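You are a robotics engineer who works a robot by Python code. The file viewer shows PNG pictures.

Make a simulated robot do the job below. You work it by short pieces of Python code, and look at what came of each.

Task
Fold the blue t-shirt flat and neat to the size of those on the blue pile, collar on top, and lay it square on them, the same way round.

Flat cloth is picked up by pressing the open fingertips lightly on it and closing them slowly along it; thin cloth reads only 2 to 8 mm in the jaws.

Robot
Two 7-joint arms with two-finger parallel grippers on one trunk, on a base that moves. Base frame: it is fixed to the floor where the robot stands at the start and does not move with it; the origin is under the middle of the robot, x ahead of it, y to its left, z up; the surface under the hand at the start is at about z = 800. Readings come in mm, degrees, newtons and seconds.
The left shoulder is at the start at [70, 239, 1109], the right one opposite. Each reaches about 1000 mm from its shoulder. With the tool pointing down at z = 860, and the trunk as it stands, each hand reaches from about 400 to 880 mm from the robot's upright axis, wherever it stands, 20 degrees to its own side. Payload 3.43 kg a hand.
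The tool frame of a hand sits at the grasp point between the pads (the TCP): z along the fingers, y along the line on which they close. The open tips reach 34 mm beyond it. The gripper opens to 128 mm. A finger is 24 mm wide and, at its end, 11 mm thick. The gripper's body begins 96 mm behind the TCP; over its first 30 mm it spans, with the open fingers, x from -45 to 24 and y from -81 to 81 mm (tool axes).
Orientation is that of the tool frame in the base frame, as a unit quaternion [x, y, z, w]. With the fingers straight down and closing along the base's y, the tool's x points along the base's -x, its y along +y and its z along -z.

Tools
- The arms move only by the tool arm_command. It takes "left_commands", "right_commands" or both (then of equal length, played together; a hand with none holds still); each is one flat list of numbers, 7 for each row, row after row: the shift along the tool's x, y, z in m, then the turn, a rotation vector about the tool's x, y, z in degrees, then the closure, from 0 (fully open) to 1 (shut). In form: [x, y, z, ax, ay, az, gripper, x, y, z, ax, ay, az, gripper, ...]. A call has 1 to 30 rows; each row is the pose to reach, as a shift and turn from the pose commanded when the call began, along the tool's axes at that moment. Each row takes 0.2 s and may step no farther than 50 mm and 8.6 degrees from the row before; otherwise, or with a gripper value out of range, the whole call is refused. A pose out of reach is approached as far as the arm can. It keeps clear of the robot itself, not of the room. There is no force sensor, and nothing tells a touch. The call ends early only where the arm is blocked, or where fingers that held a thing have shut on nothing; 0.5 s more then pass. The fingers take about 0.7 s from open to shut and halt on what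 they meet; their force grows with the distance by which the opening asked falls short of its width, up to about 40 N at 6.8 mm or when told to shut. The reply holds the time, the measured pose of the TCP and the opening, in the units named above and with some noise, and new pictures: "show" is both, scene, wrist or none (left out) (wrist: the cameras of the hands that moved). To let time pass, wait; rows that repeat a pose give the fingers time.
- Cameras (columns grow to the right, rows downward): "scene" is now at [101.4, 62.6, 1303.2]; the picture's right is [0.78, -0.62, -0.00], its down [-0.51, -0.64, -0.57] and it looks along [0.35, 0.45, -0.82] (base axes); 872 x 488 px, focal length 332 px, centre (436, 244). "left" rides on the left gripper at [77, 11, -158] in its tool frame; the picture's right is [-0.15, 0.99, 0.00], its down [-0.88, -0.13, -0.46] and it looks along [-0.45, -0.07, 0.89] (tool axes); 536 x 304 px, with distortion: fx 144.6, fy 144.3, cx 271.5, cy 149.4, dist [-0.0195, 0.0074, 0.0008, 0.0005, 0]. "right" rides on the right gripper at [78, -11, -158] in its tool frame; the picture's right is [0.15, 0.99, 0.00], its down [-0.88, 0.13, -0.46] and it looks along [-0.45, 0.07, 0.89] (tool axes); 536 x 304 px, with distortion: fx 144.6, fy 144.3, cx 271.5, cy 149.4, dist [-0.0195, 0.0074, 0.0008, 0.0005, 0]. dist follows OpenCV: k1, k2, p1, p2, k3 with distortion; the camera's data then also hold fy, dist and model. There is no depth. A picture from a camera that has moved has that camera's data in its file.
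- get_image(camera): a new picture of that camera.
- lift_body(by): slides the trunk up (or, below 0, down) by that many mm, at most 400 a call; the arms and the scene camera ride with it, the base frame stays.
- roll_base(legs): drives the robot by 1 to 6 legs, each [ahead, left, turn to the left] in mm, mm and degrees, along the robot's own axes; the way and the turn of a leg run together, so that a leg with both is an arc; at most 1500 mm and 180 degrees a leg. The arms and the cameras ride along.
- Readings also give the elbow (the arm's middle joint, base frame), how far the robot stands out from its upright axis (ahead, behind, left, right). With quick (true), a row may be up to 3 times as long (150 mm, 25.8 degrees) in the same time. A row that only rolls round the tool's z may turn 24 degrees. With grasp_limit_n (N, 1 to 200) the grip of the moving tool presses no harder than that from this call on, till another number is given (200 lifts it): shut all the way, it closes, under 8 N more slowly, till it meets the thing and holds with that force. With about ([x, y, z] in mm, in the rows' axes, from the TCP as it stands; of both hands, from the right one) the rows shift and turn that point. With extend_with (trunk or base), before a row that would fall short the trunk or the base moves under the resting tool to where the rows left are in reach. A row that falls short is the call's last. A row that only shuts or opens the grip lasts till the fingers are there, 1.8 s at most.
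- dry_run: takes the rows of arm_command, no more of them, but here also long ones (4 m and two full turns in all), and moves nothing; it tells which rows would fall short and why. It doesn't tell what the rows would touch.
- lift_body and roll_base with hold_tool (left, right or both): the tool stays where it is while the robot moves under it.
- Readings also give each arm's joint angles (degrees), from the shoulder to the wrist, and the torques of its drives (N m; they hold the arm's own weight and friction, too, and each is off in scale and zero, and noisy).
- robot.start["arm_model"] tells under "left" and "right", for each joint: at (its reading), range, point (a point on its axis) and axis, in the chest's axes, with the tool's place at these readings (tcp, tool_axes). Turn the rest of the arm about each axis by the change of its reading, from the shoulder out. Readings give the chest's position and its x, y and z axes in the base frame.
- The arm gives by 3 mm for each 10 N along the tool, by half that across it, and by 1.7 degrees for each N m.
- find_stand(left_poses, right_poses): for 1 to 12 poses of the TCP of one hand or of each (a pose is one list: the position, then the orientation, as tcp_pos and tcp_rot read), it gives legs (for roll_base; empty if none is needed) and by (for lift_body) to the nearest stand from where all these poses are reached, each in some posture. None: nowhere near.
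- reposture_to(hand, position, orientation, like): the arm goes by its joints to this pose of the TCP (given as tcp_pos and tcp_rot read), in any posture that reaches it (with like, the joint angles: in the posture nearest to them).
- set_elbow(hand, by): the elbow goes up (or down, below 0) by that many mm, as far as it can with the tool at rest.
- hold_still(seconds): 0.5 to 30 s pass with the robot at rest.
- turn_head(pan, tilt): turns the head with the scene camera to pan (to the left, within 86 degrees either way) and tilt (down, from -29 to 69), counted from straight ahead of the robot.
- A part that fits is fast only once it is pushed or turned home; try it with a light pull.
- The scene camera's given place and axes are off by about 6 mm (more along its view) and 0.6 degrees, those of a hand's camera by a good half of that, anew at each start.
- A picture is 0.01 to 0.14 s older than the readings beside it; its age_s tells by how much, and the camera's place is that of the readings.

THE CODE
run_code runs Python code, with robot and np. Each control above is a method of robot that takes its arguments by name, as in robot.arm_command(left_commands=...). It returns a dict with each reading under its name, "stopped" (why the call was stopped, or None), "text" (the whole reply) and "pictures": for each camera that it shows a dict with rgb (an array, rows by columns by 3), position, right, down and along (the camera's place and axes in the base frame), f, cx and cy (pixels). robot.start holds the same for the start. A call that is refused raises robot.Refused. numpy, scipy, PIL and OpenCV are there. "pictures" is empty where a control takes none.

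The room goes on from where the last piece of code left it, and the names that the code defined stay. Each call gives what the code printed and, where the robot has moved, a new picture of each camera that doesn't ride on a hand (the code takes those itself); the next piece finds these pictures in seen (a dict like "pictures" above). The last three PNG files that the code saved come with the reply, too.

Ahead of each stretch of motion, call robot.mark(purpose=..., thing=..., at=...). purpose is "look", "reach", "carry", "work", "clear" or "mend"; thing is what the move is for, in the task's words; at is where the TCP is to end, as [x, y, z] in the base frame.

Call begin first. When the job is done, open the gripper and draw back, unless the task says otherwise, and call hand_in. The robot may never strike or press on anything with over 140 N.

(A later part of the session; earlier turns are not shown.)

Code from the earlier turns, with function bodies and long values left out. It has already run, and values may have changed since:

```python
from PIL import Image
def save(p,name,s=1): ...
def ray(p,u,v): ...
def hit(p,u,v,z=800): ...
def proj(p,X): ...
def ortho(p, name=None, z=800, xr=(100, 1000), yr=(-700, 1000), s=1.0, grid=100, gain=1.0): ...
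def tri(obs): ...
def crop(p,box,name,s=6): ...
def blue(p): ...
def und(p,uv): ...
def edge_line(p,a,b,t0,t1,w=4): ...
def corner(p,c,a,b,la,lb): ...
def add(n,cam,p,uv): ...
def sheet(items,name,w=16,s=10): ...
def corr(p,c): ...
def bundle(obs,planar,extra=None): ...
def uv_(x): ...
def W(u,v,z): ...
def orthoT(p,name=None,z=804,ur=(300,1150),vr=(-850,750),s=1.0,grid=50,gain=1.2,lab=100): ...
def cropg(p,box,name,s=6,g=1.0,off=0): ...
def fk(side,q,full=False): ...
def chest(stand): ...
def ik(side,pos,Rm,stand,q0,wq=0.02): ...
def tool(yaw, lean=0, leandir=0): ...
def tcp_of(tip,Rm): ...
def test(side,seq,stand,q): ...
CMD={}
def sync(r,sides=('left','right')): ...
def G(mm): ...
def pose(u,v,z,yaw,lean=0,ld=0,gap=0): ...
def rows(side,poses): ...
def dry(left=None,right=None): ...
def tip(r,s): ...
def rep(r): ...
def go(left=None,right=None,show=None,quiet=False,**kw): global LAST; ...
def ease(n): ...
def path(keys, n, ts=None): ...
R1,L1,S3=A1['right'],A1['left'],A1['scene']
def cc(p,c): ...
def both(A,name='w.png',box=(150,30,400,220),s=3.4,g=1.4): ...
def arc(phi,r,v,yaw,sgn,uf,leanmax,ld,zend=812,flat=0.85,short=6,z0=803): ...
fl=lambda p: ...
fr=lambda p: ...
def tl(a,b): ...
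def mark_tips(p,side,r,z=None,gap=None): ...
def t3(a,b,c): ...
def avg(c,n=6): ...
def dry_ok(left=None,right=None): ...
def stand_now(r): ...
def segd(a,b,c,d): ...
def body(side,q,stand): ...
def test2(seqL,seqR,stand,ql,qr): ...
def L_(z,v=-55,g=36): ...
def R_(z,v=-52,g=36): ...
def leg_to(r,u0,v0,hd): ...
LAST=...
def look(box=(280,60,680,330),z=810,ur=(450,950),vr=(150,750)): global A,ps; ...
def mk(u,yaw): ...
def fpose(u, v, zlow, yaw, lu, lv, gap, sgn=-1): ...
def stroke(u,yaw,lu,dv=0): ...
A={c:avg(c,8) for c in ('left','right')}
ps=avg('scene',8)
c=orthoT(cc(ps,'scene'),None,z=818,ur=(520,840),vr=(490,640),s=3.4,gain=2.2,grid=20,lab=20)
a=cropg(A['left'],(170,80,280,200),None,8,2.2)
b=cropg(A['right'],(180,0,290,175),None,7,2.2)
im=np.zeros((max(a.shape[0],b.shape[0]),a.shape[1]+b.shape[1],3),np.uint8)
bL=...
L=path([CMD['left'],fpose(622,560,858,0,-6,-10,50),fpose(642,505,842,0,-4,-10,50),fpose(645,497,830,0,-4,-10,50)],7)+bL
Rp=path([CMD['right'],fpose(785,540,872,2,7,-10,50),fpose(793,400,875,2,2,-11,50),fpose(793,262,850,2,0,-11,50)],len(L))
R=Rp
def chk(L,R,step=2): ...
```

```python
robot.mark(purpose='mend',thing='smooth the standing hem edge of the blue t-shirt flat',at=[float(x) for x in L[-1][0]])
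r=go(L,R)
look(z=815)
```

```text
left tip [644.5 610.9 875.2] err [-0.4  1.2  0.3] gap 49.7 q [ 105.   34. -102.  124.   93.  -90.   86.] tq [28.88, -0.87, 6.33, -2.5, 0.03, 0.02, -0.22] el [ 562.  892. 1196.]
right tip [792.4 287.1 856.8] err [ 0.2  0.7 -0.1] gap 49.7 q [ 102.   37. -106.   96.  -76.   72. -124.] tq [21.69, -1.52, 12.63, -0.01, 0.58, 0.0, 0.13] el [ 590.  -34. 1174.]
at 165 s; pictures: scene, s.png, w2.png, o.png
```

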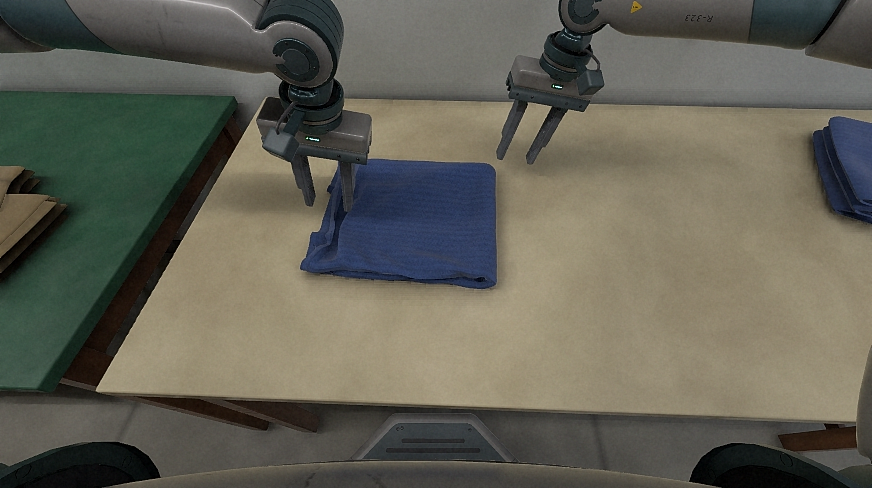

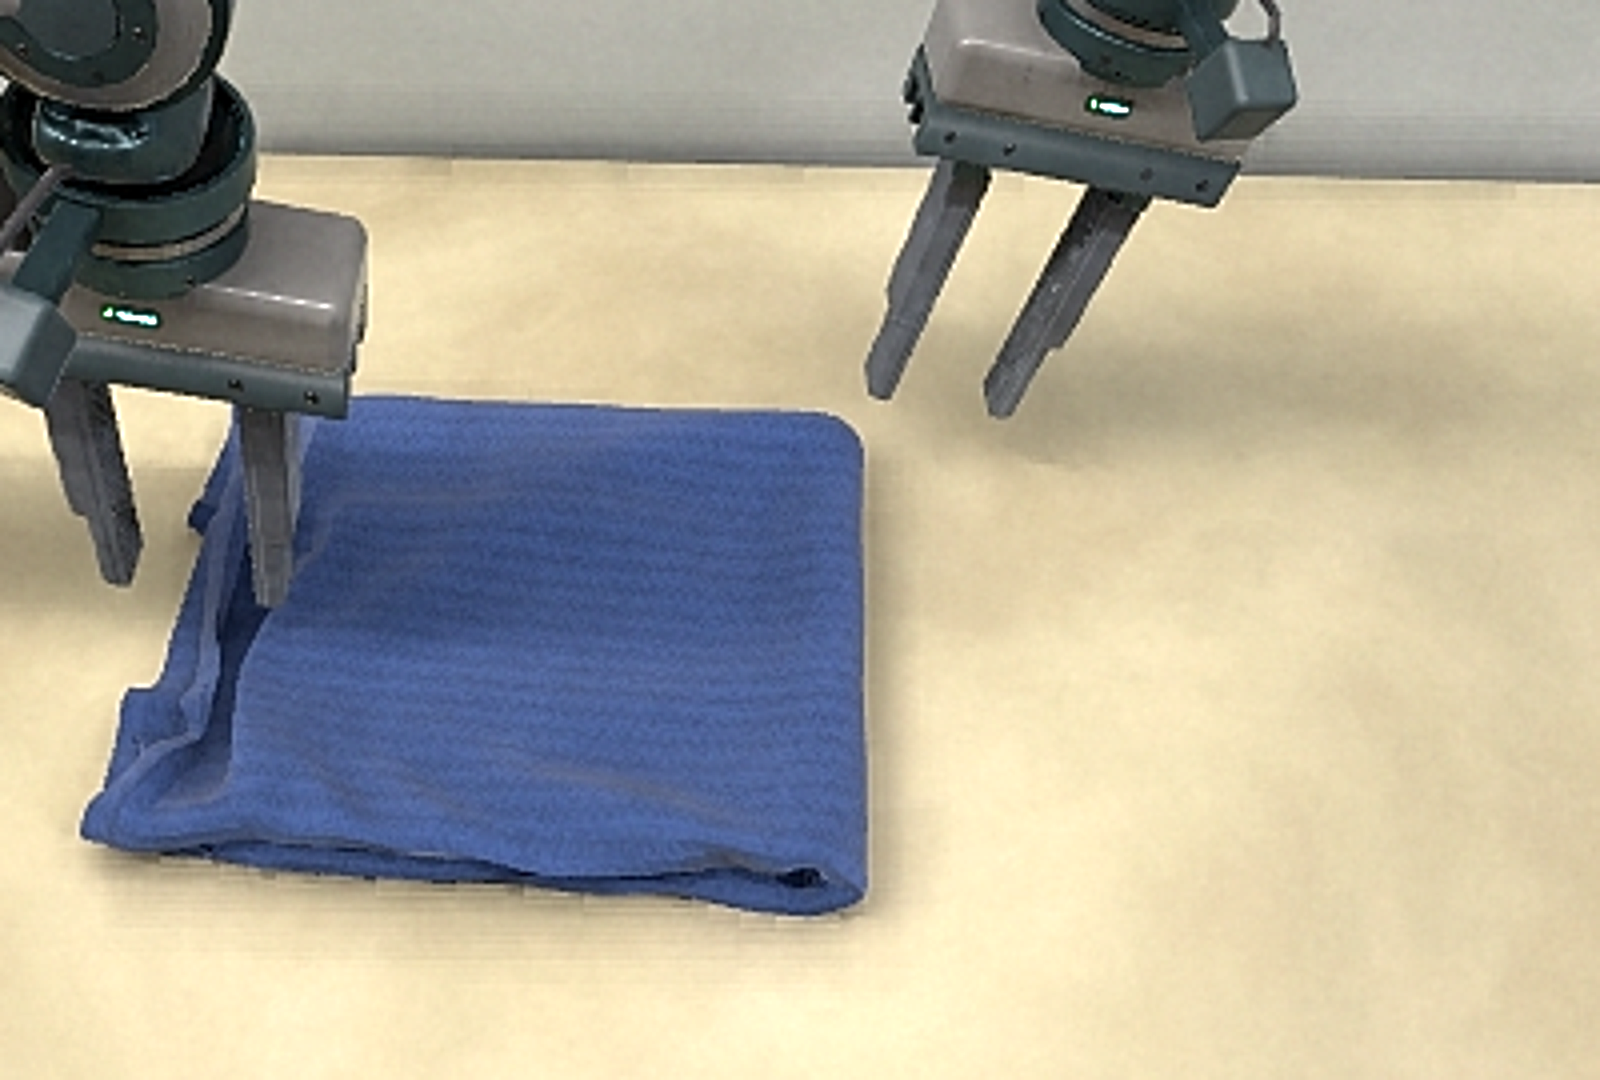

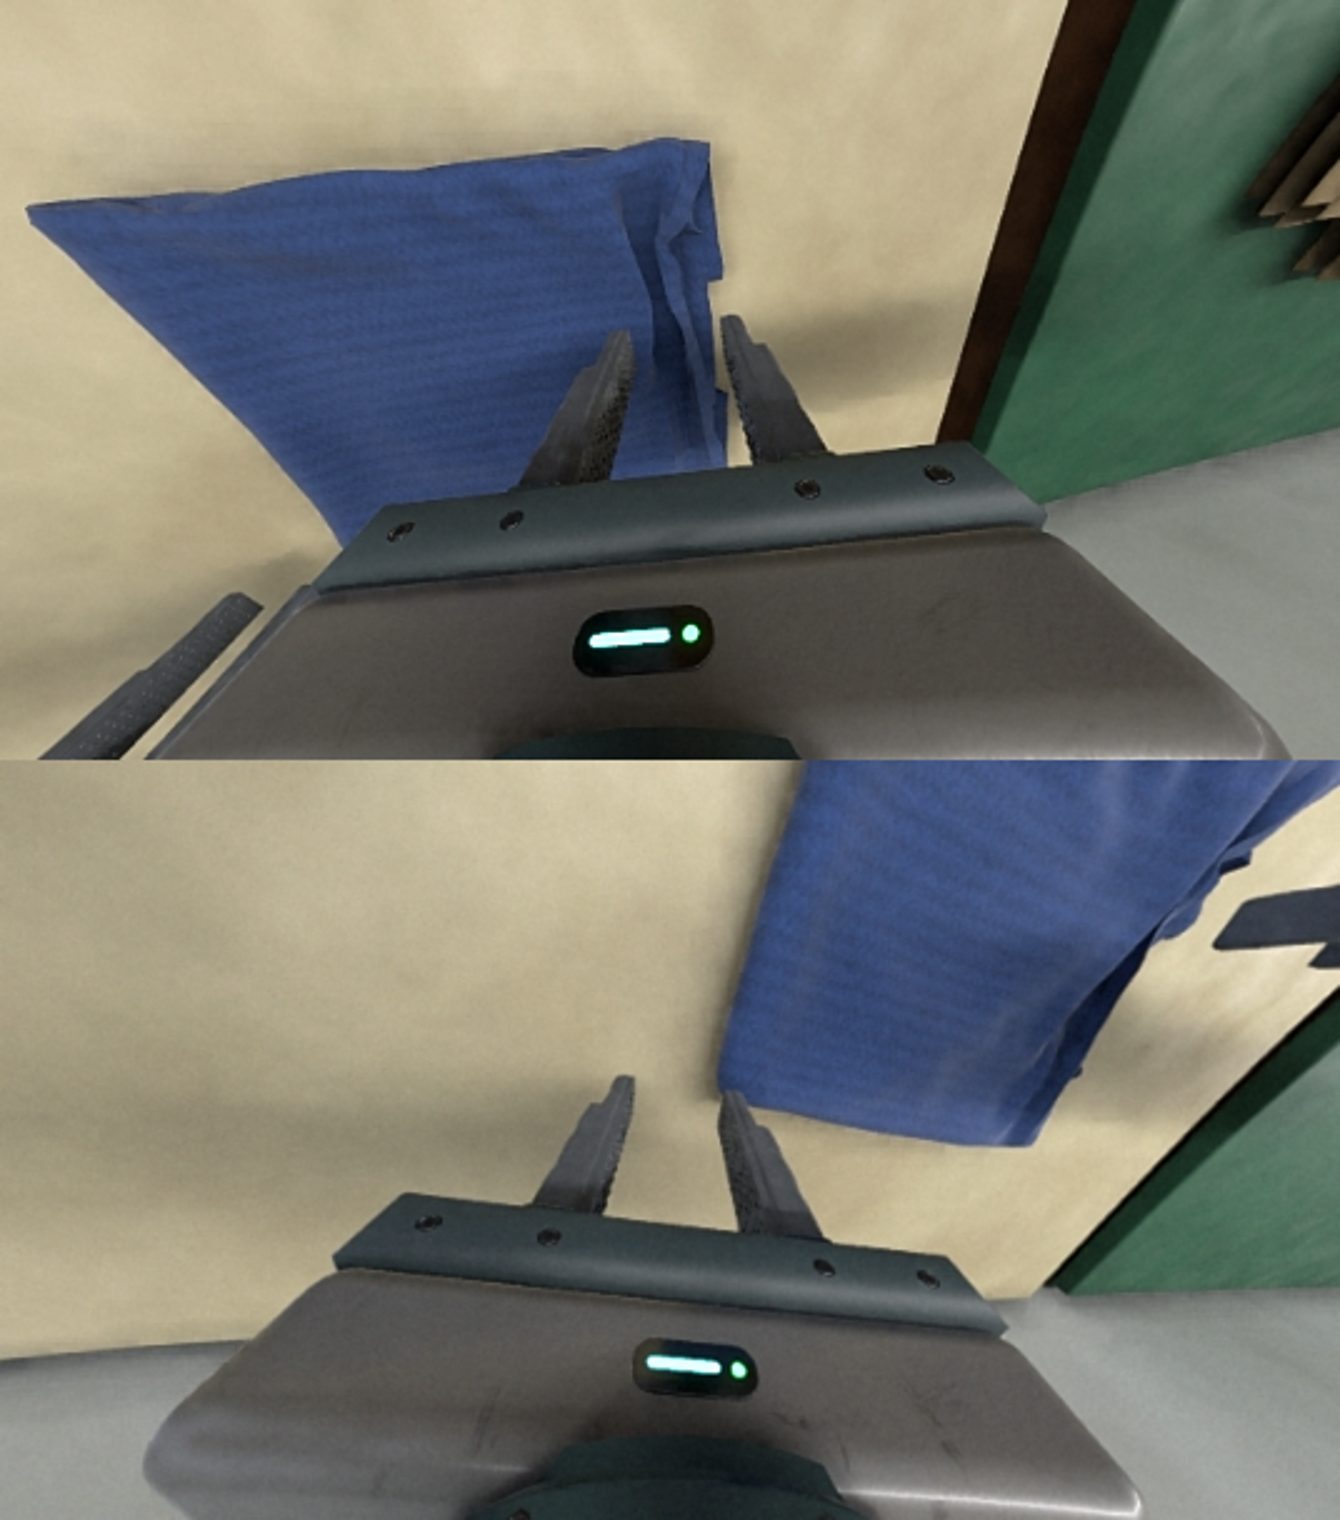

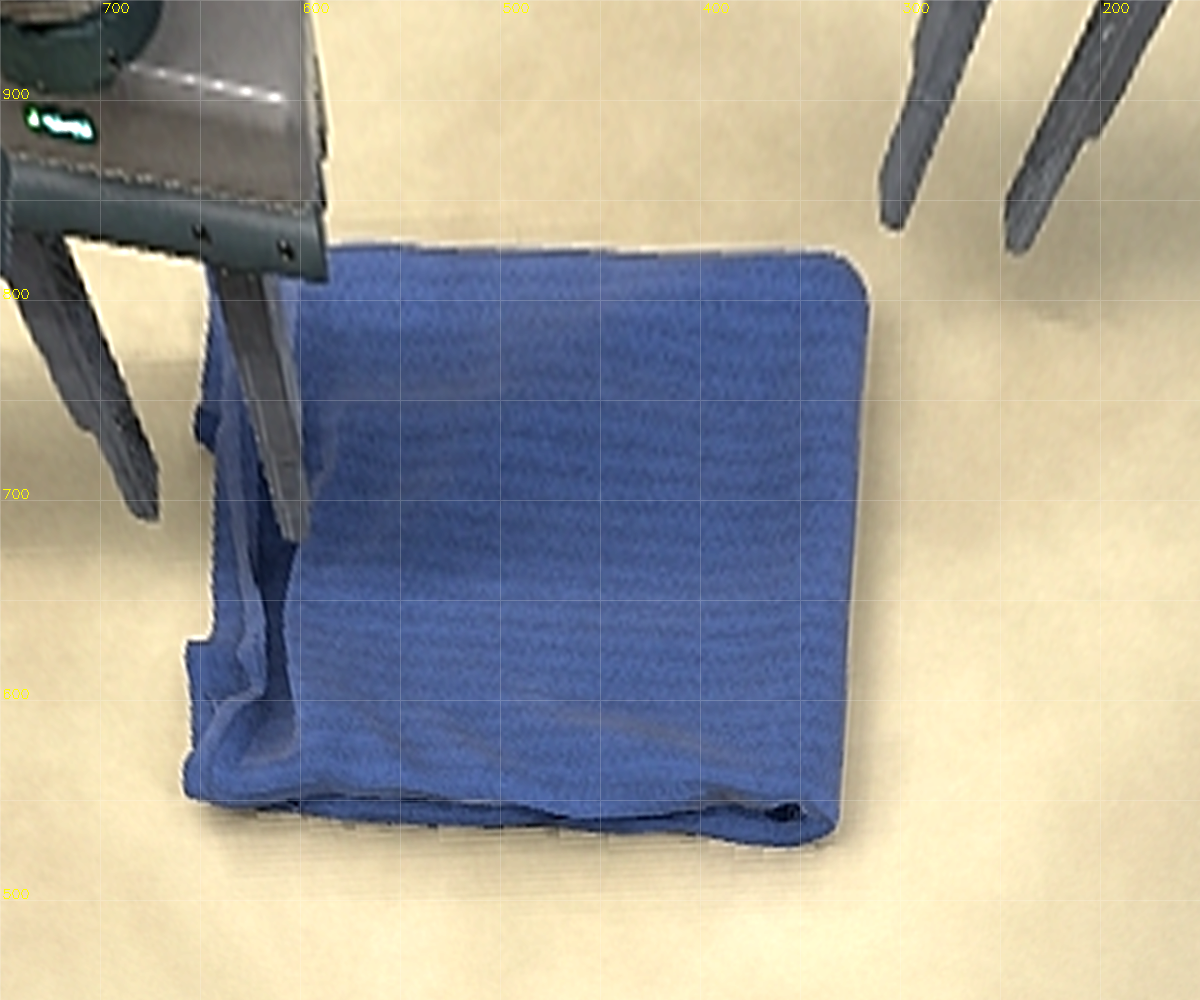

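```python
A={c:avg(c,10) for c in ('left','right')}
ps=avg('scene',10)
a=orthoT(cc(A['left'],'left'),None,z=818,ur=(520,840),vr=(540,690),s=3.4,gain=2.0,grid=20,lab=20)
b=orthoT(cc(A['right'],'right'),None,z=818,ur=(520,840),vr=(540,690),s=3.4,gain=2.0,grid=20,lab=20)
c=orthoT(cc(ps,'scene'),None,z=818,ur=(520,840),vr=(540,690),s=3.4,gain=2.2,grid=20,lab=20)
Image.fromarray(np.hstack([a,b,c])).save('o.png')
a=cropg(A['left'],(210,45,310,195),None,8,2.4);b=cropg(A['right'],(400,0,536,165),None,7,2.2)
im=np.zeros((max(a.shape[0],b.shape[0]),a.shape[1]+b.shape[1],3),np.uint8);im[:a.shape[0],:a.shape[1]]=a;im[:b.shape[0],a.shape[1]:]=b
Image.fromarray(im).save('w2.png')
cropg(ps,(290,190,510,300),'s.png',8,2.4)
```

```text
at 165 s; pictures: o.png, w2.png, s.png
```

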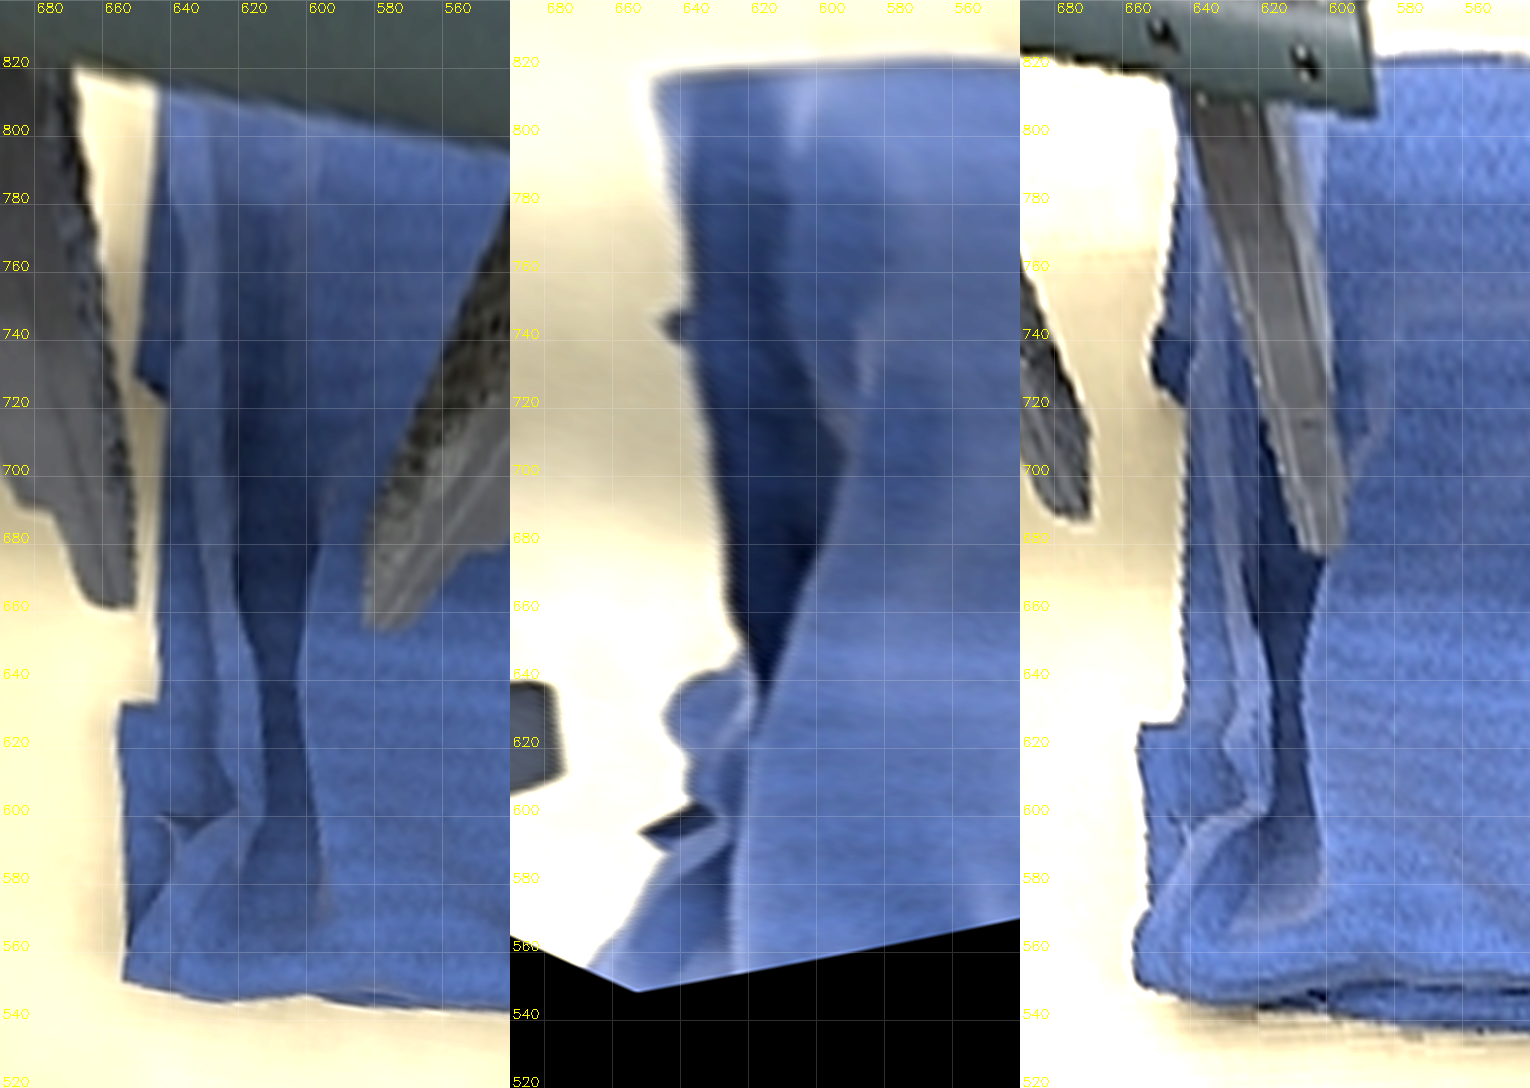

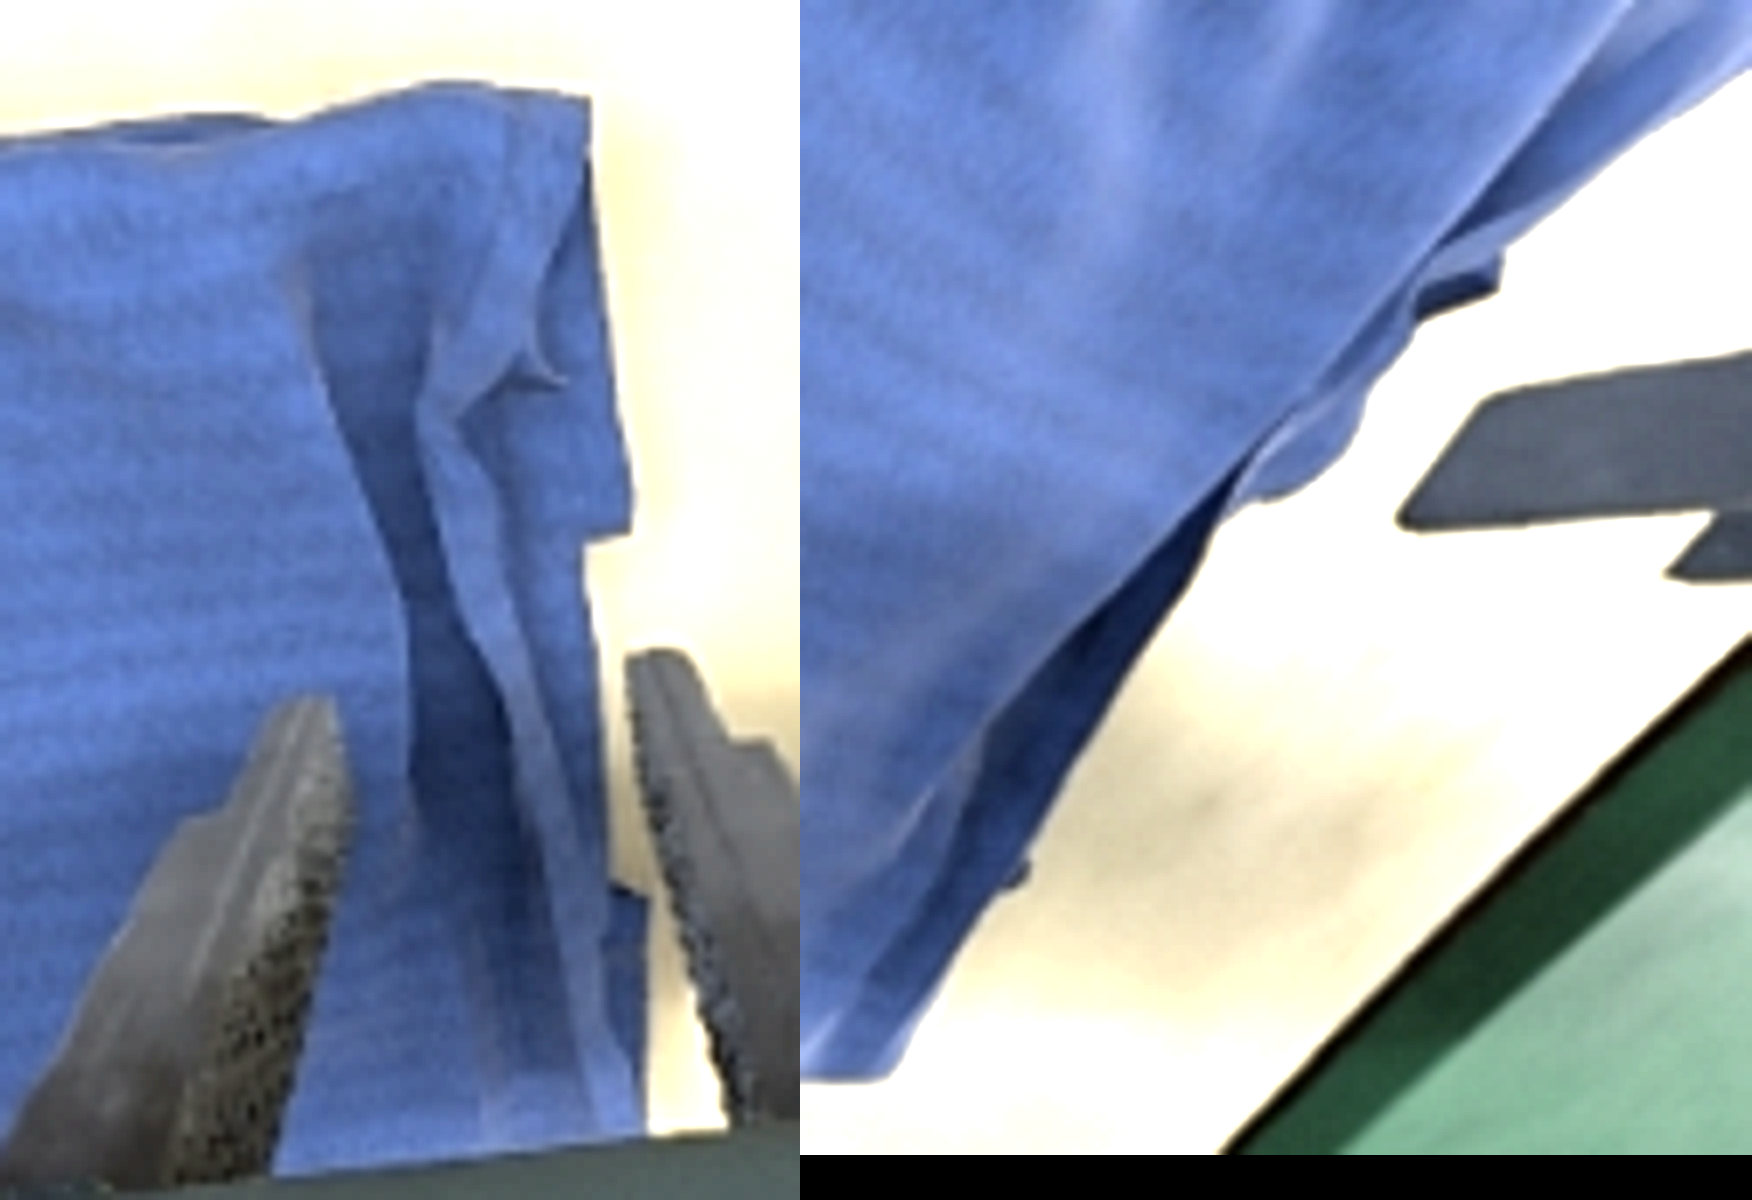

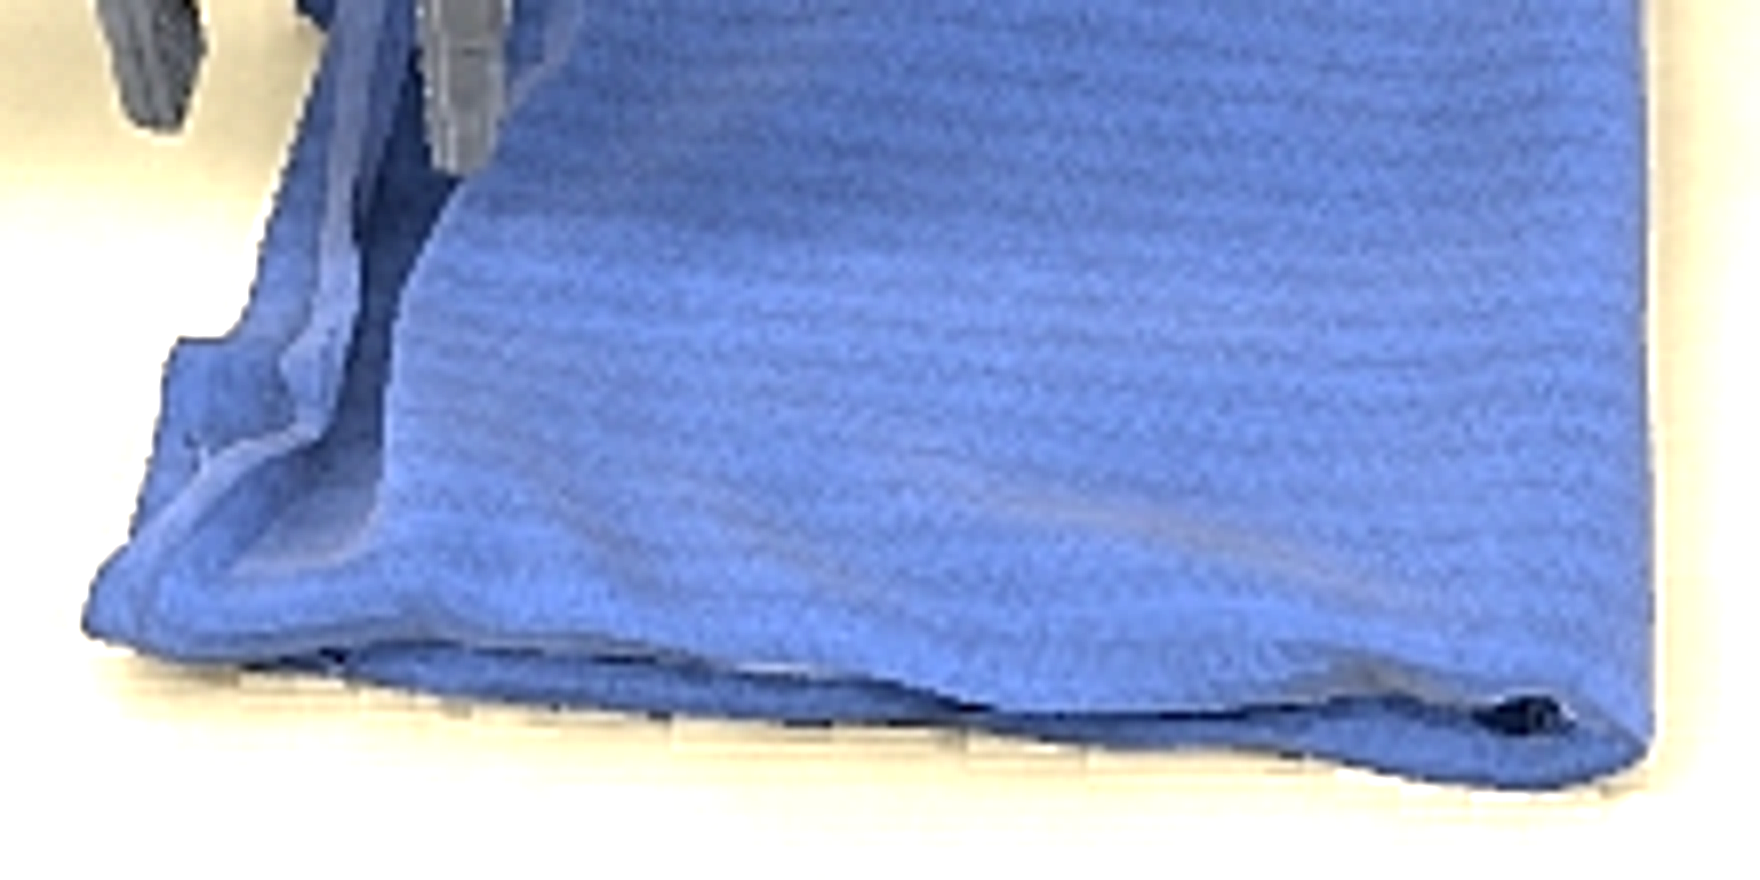

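```python
a=orthoT(cc(A['left'],'left'),None,z=812,ur=(510,850),vr=(290,440),s=3.2,gain=1.6,grid=20,lab=20)
b=orthoT(cc(A['right'],'right'),None,z=812,ur=(510,850),vr=(290,440),s=3.2,gain=1.6,grid=20,lab=20)
c=orthoT(cc(ps,'scene'),None,z=812,ur=(510,850),vr=(290,440),s=3.2,gain=1.8,grid=20,lab=20)
Image.fromarray(np.hstack([a,b,c])).save('o.png')
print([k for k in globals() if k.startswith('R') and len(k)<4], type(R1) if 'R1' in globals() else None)
try: Image.fromarray(R1['rgb'] if 'rgb' in R1 else R1['pictures']['right']['rgb']).resize((1608,912),Image.BICUBIC).save('r1.png')
except Exception as e: print(e)
```

```text
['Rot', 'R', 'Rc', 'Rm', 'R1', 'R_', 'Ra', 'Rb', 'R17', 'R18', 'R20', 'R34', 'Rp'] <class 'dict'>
at 165 s; pictures: o.png, r1.png
```

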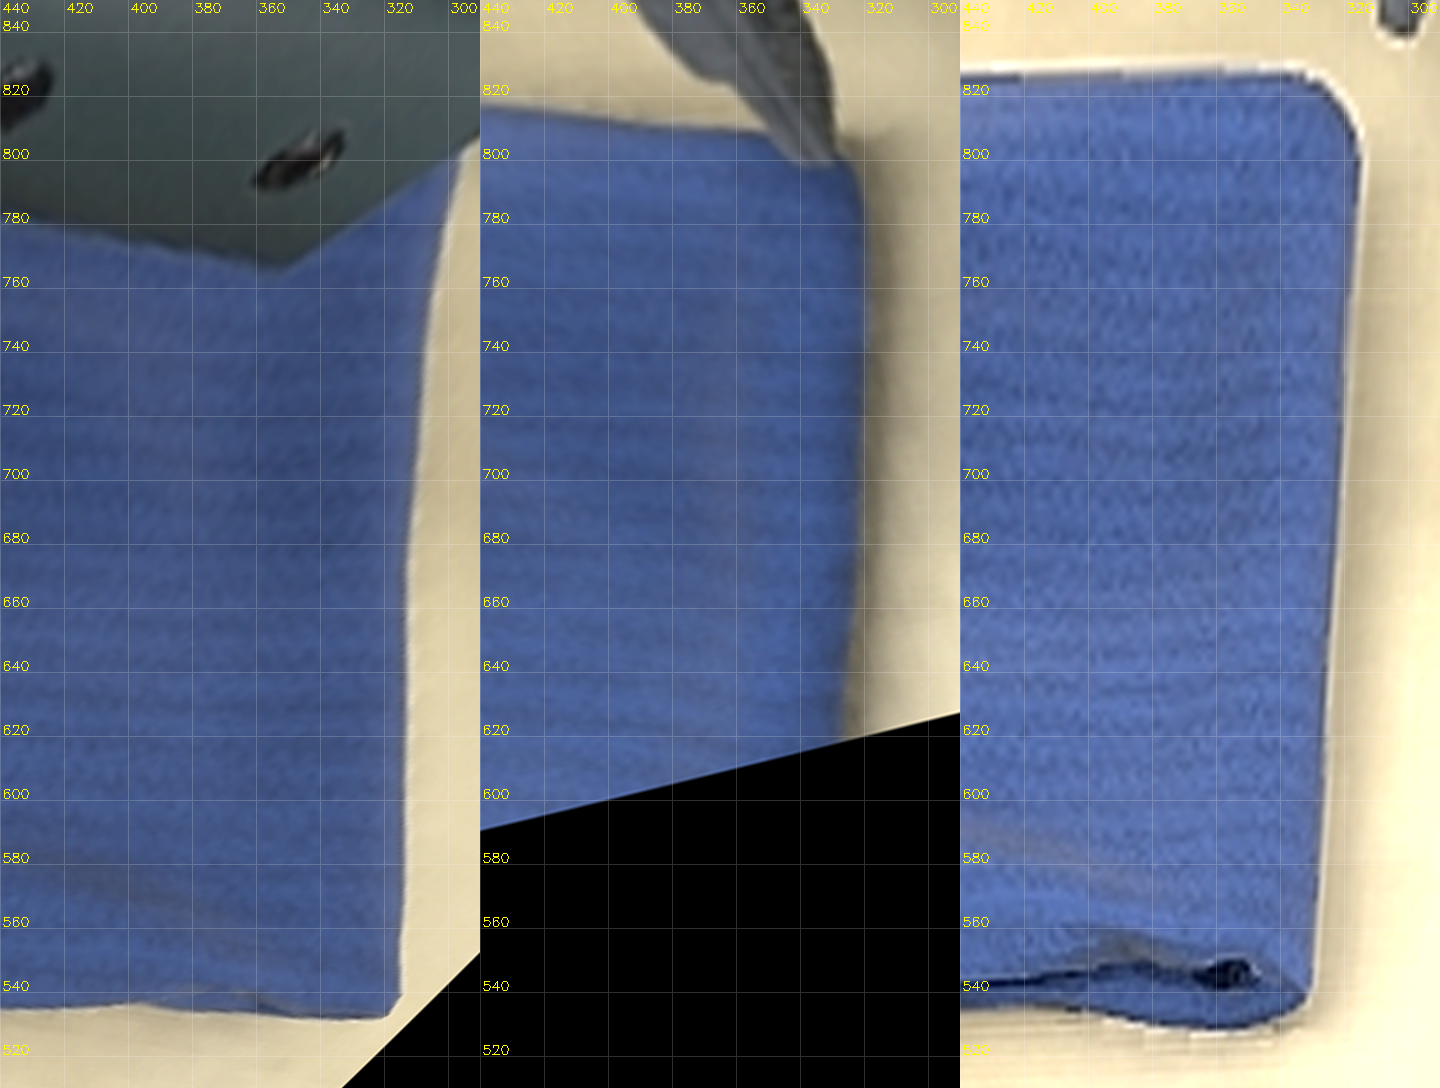

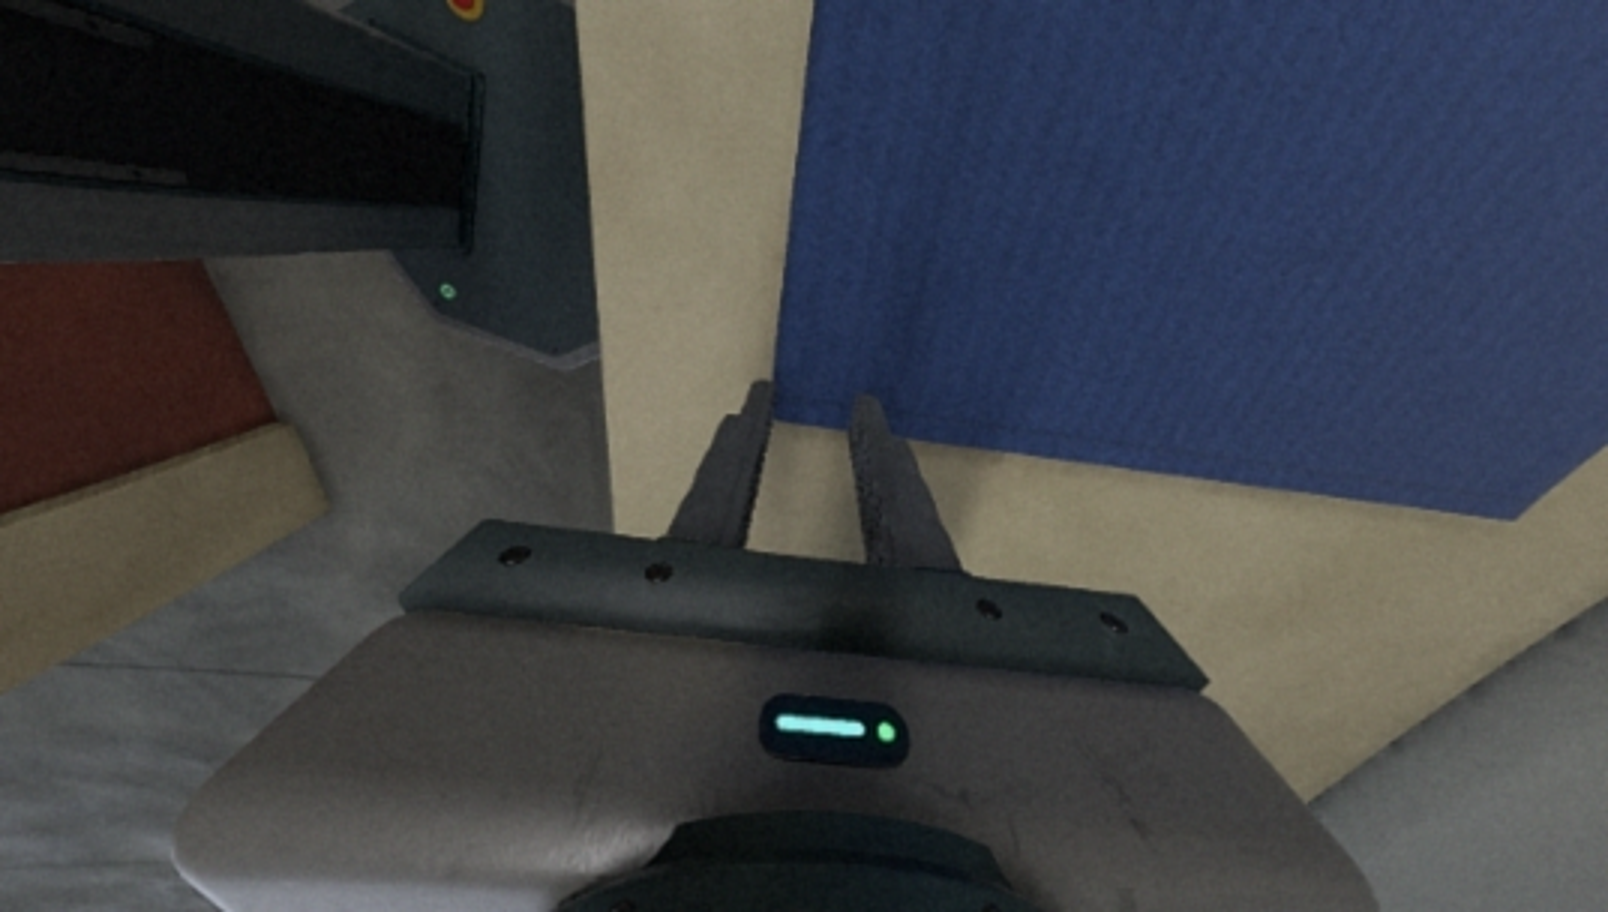

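```python
pR=R1 if 'rgb' in R1 else R1['pictures']['right']
for px in [(330,510),(285,425),(205,262)]:
    print(uv_(hit(cc(pR,'right'),px[0]/3,px[1]/3,0)).round())
YW=-3.3
def pin(u,v,zin,gap,dz=10,cap=21):
    lean=min(cap,np.degrees(np.arcsin(dz/(gap+11))))
    a=np.radians(YW)
    return fpose(u,v,zin,YW,lean*np.sin(a),-lean*np.cos(a),gap,sgn=+1)
PL=(580.5,357);PR=(768.5,346)
L=path([CMD['left'],pin(610,500,890,50),pin(583,375,868,50),pin(*PL,845,50),pin(*PL,822,50),pin(*PL,813,50)],14,ts=[0,0.25,0.55,0.7,0.87,1])
R=path([CMD['right'],pin(780,330,862,50),pin(770,344,856,50),pin(*PR,845,50),pin(*PR,822,50),pin(*PR,813,50)],14,ts=[0,0.25,0.55,0.7,0.87,1])
print(dry_ok(L,R));chk(L,R)
```

```text
[-815. -913.    0.]
[-834. -641.    0.]
[-842. -246.    0.]
True
[ 104.   32. -102.  123.   94.  -90.   87.] 0 [ 101.   35. -106.   95.  -76.   71. -123.] 0 333 rcam [ -88. -309. -183.]
[ 104.   23. -100.  120.   98.  -90.   91.] 0 [ 102.   34. -106.   97.  -76.   71. -118.] 0 275 rcam [ -97. -228. -165.]
[103.  12. -98. 115. 101. -89.  96.] 0 [ 102.   33. -106.   98.  -77.   71. -114.] 0 220 rcam [-104. -135. -152.]
[102.   1. -98. 109. 101. -88. 100.] 0 [ 102.   33. -107.   99.  -78.   70. -112.] 0 183 rcam [-110.  -47. -148.]
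[100.  -3. -99. 105.  99. -87. 101.] 0 [ 101.   33. -107.   99.  -78.   69. -111.] 0 171 rcam [-110.  -12. -157.]
[  98.   -4. -101.  105.   97.  -86.  102.] 0 [ 100.   32. -108.   99.  -80.   68. -111.] 0 171 rcam [-110.  -11. -158.]
[  97.   -4. -102.  105.   96.  -85.  102.] 0 [  99.   32. -108.   99.  -81.   67. -111.] 0 171 rcam [-110.  -11. -158.]
at 165 s; pictures: scene
```

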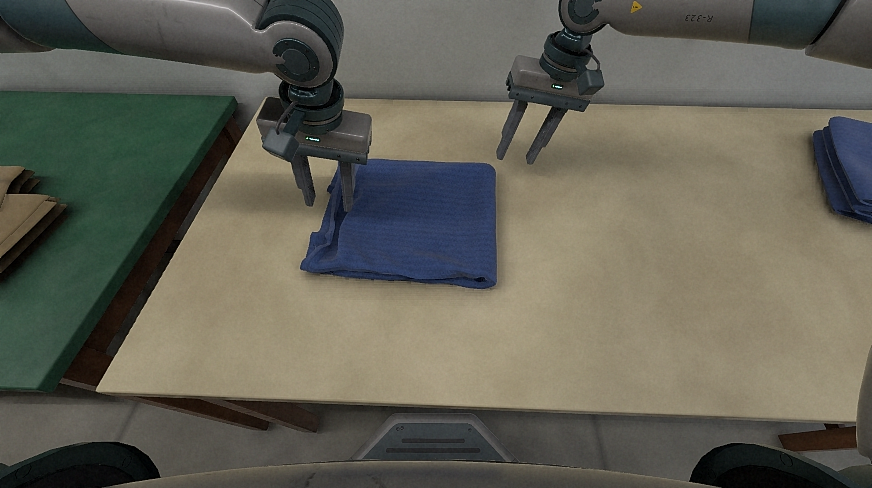

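```python
robot.mark(purpose='reach',thing='fold end of the folded blue t-shirt',at=[float(x) for x in L[-1][0]])
r=go(L,R)
def look2(box=(380,90,620,320),s=5):
    global ps,A
    ps=avg('scene',5)
    cropg(ps,box,'s.png',s,1.9)
    A={c:avg(c,5) for c in ('left','right')}
    both(A,'w.png',box=(190,50,360,200),s=5,g=1.8)
look2()
```

```text
left tip [579.  333.9 809.5] err [-0.   1.4  0.6] gap 49.7 q [  97.   -4. -102.  105.   96.  -86.  103.] tq [29.55, 2.43, 6.78, -1.12, -0.01, 0.07, -0.19] el [ 633.  614. 1155.]
right tip [767.4 321.1 809.3] err [ 0.4 -0.5  0.4] gap 49.7 q [  99.   34. -108.  101.  -81.   66. -110.] tq [20.0, 0.2, 10.49, -0.52, 0.55, 0.05, 0.21] el [ 605.  -12. 1159.]
at 169 s; pictures: scene, s.png, w.png
```

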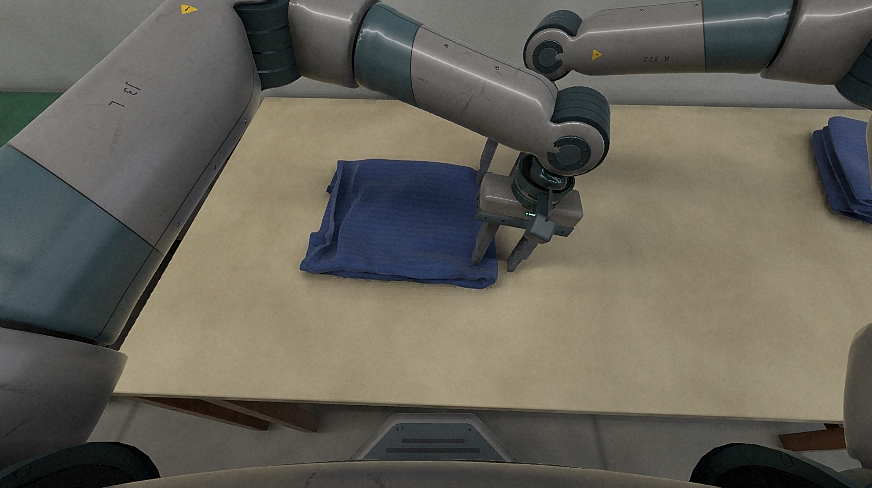

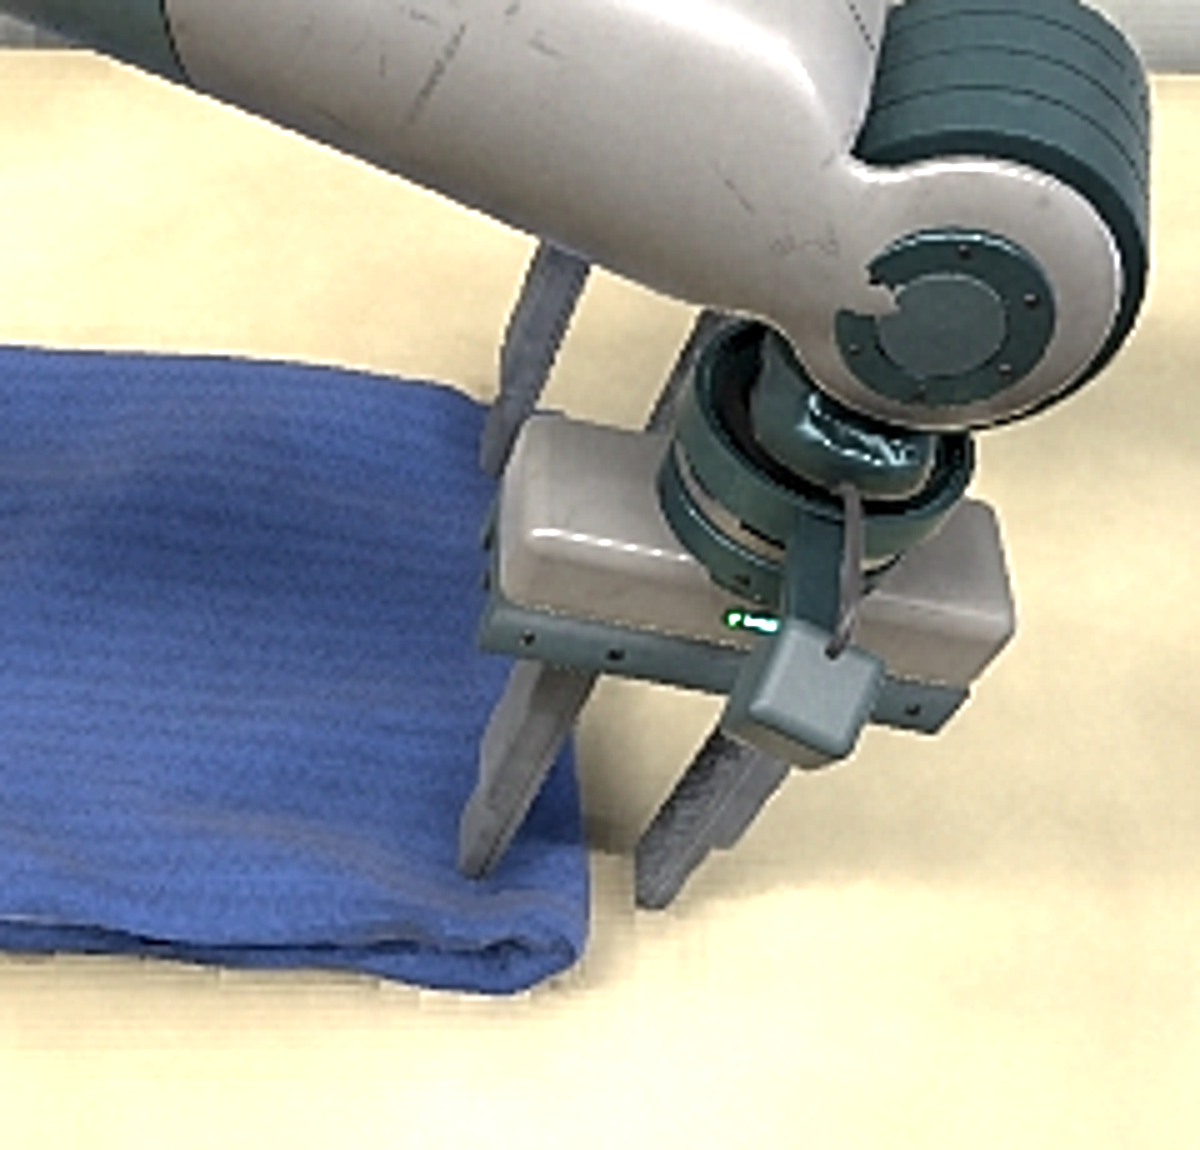

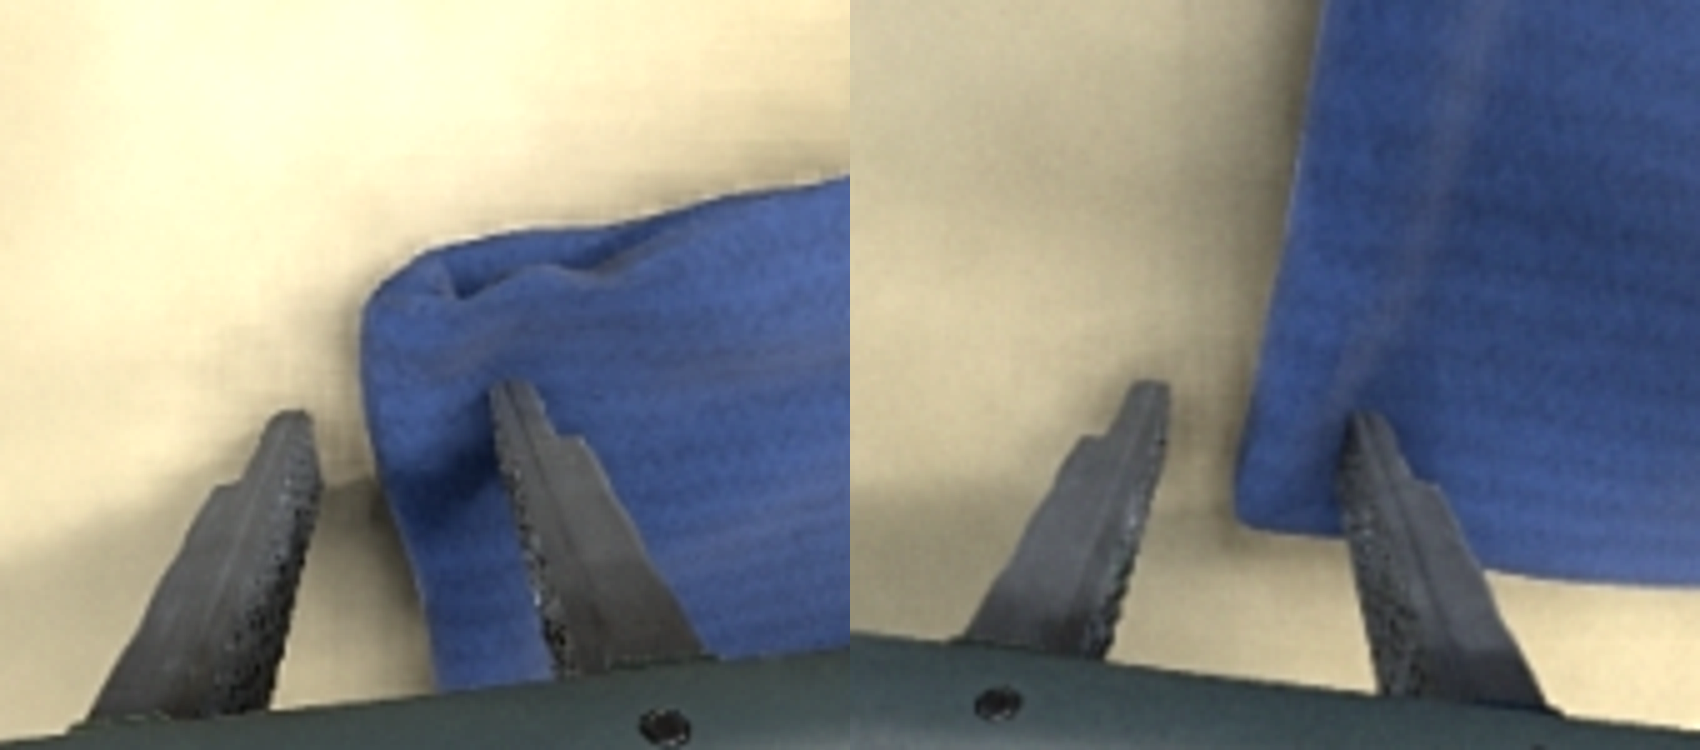

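```python
gs=[(50,811.3),(44,811),(38,811),(32,811),(26,811),(20,811),(14,811.3),(8,812),(0,812.5),(0,812.5)]
L=[pin(*PL,z,max(g,11))[:2]+(G(g),) for g,z in gs];R=[pin(*PR,z,max(g,11))[:2]+(G(g),) for g,z in gs]
r=go(L,R)
look2()
```

```text
left tip [579.7 353.2 811.9] err [-0.6  1.3  1.3] gap 8.9 q [  99.  -10. -105.  100.  100.  -93.  102.] tq [26.65, 3.0, 5.03, -1.63, 0.37, -0.02, -0.23] el [ 626.  576. 1167.]
right tip [768.1 340.2 811.2] err [-0.2 -0.6  0.7] gap 7.8 q [  96.   38. -104.  102.  -80.   59. -114.] tq [18.15, -1.02, 10.37, -0.4, 0.73, -0.25, 0.35] el [ 591.  -41. 1133.]
at 176 s; pictures: scene, s.png, w.png
```

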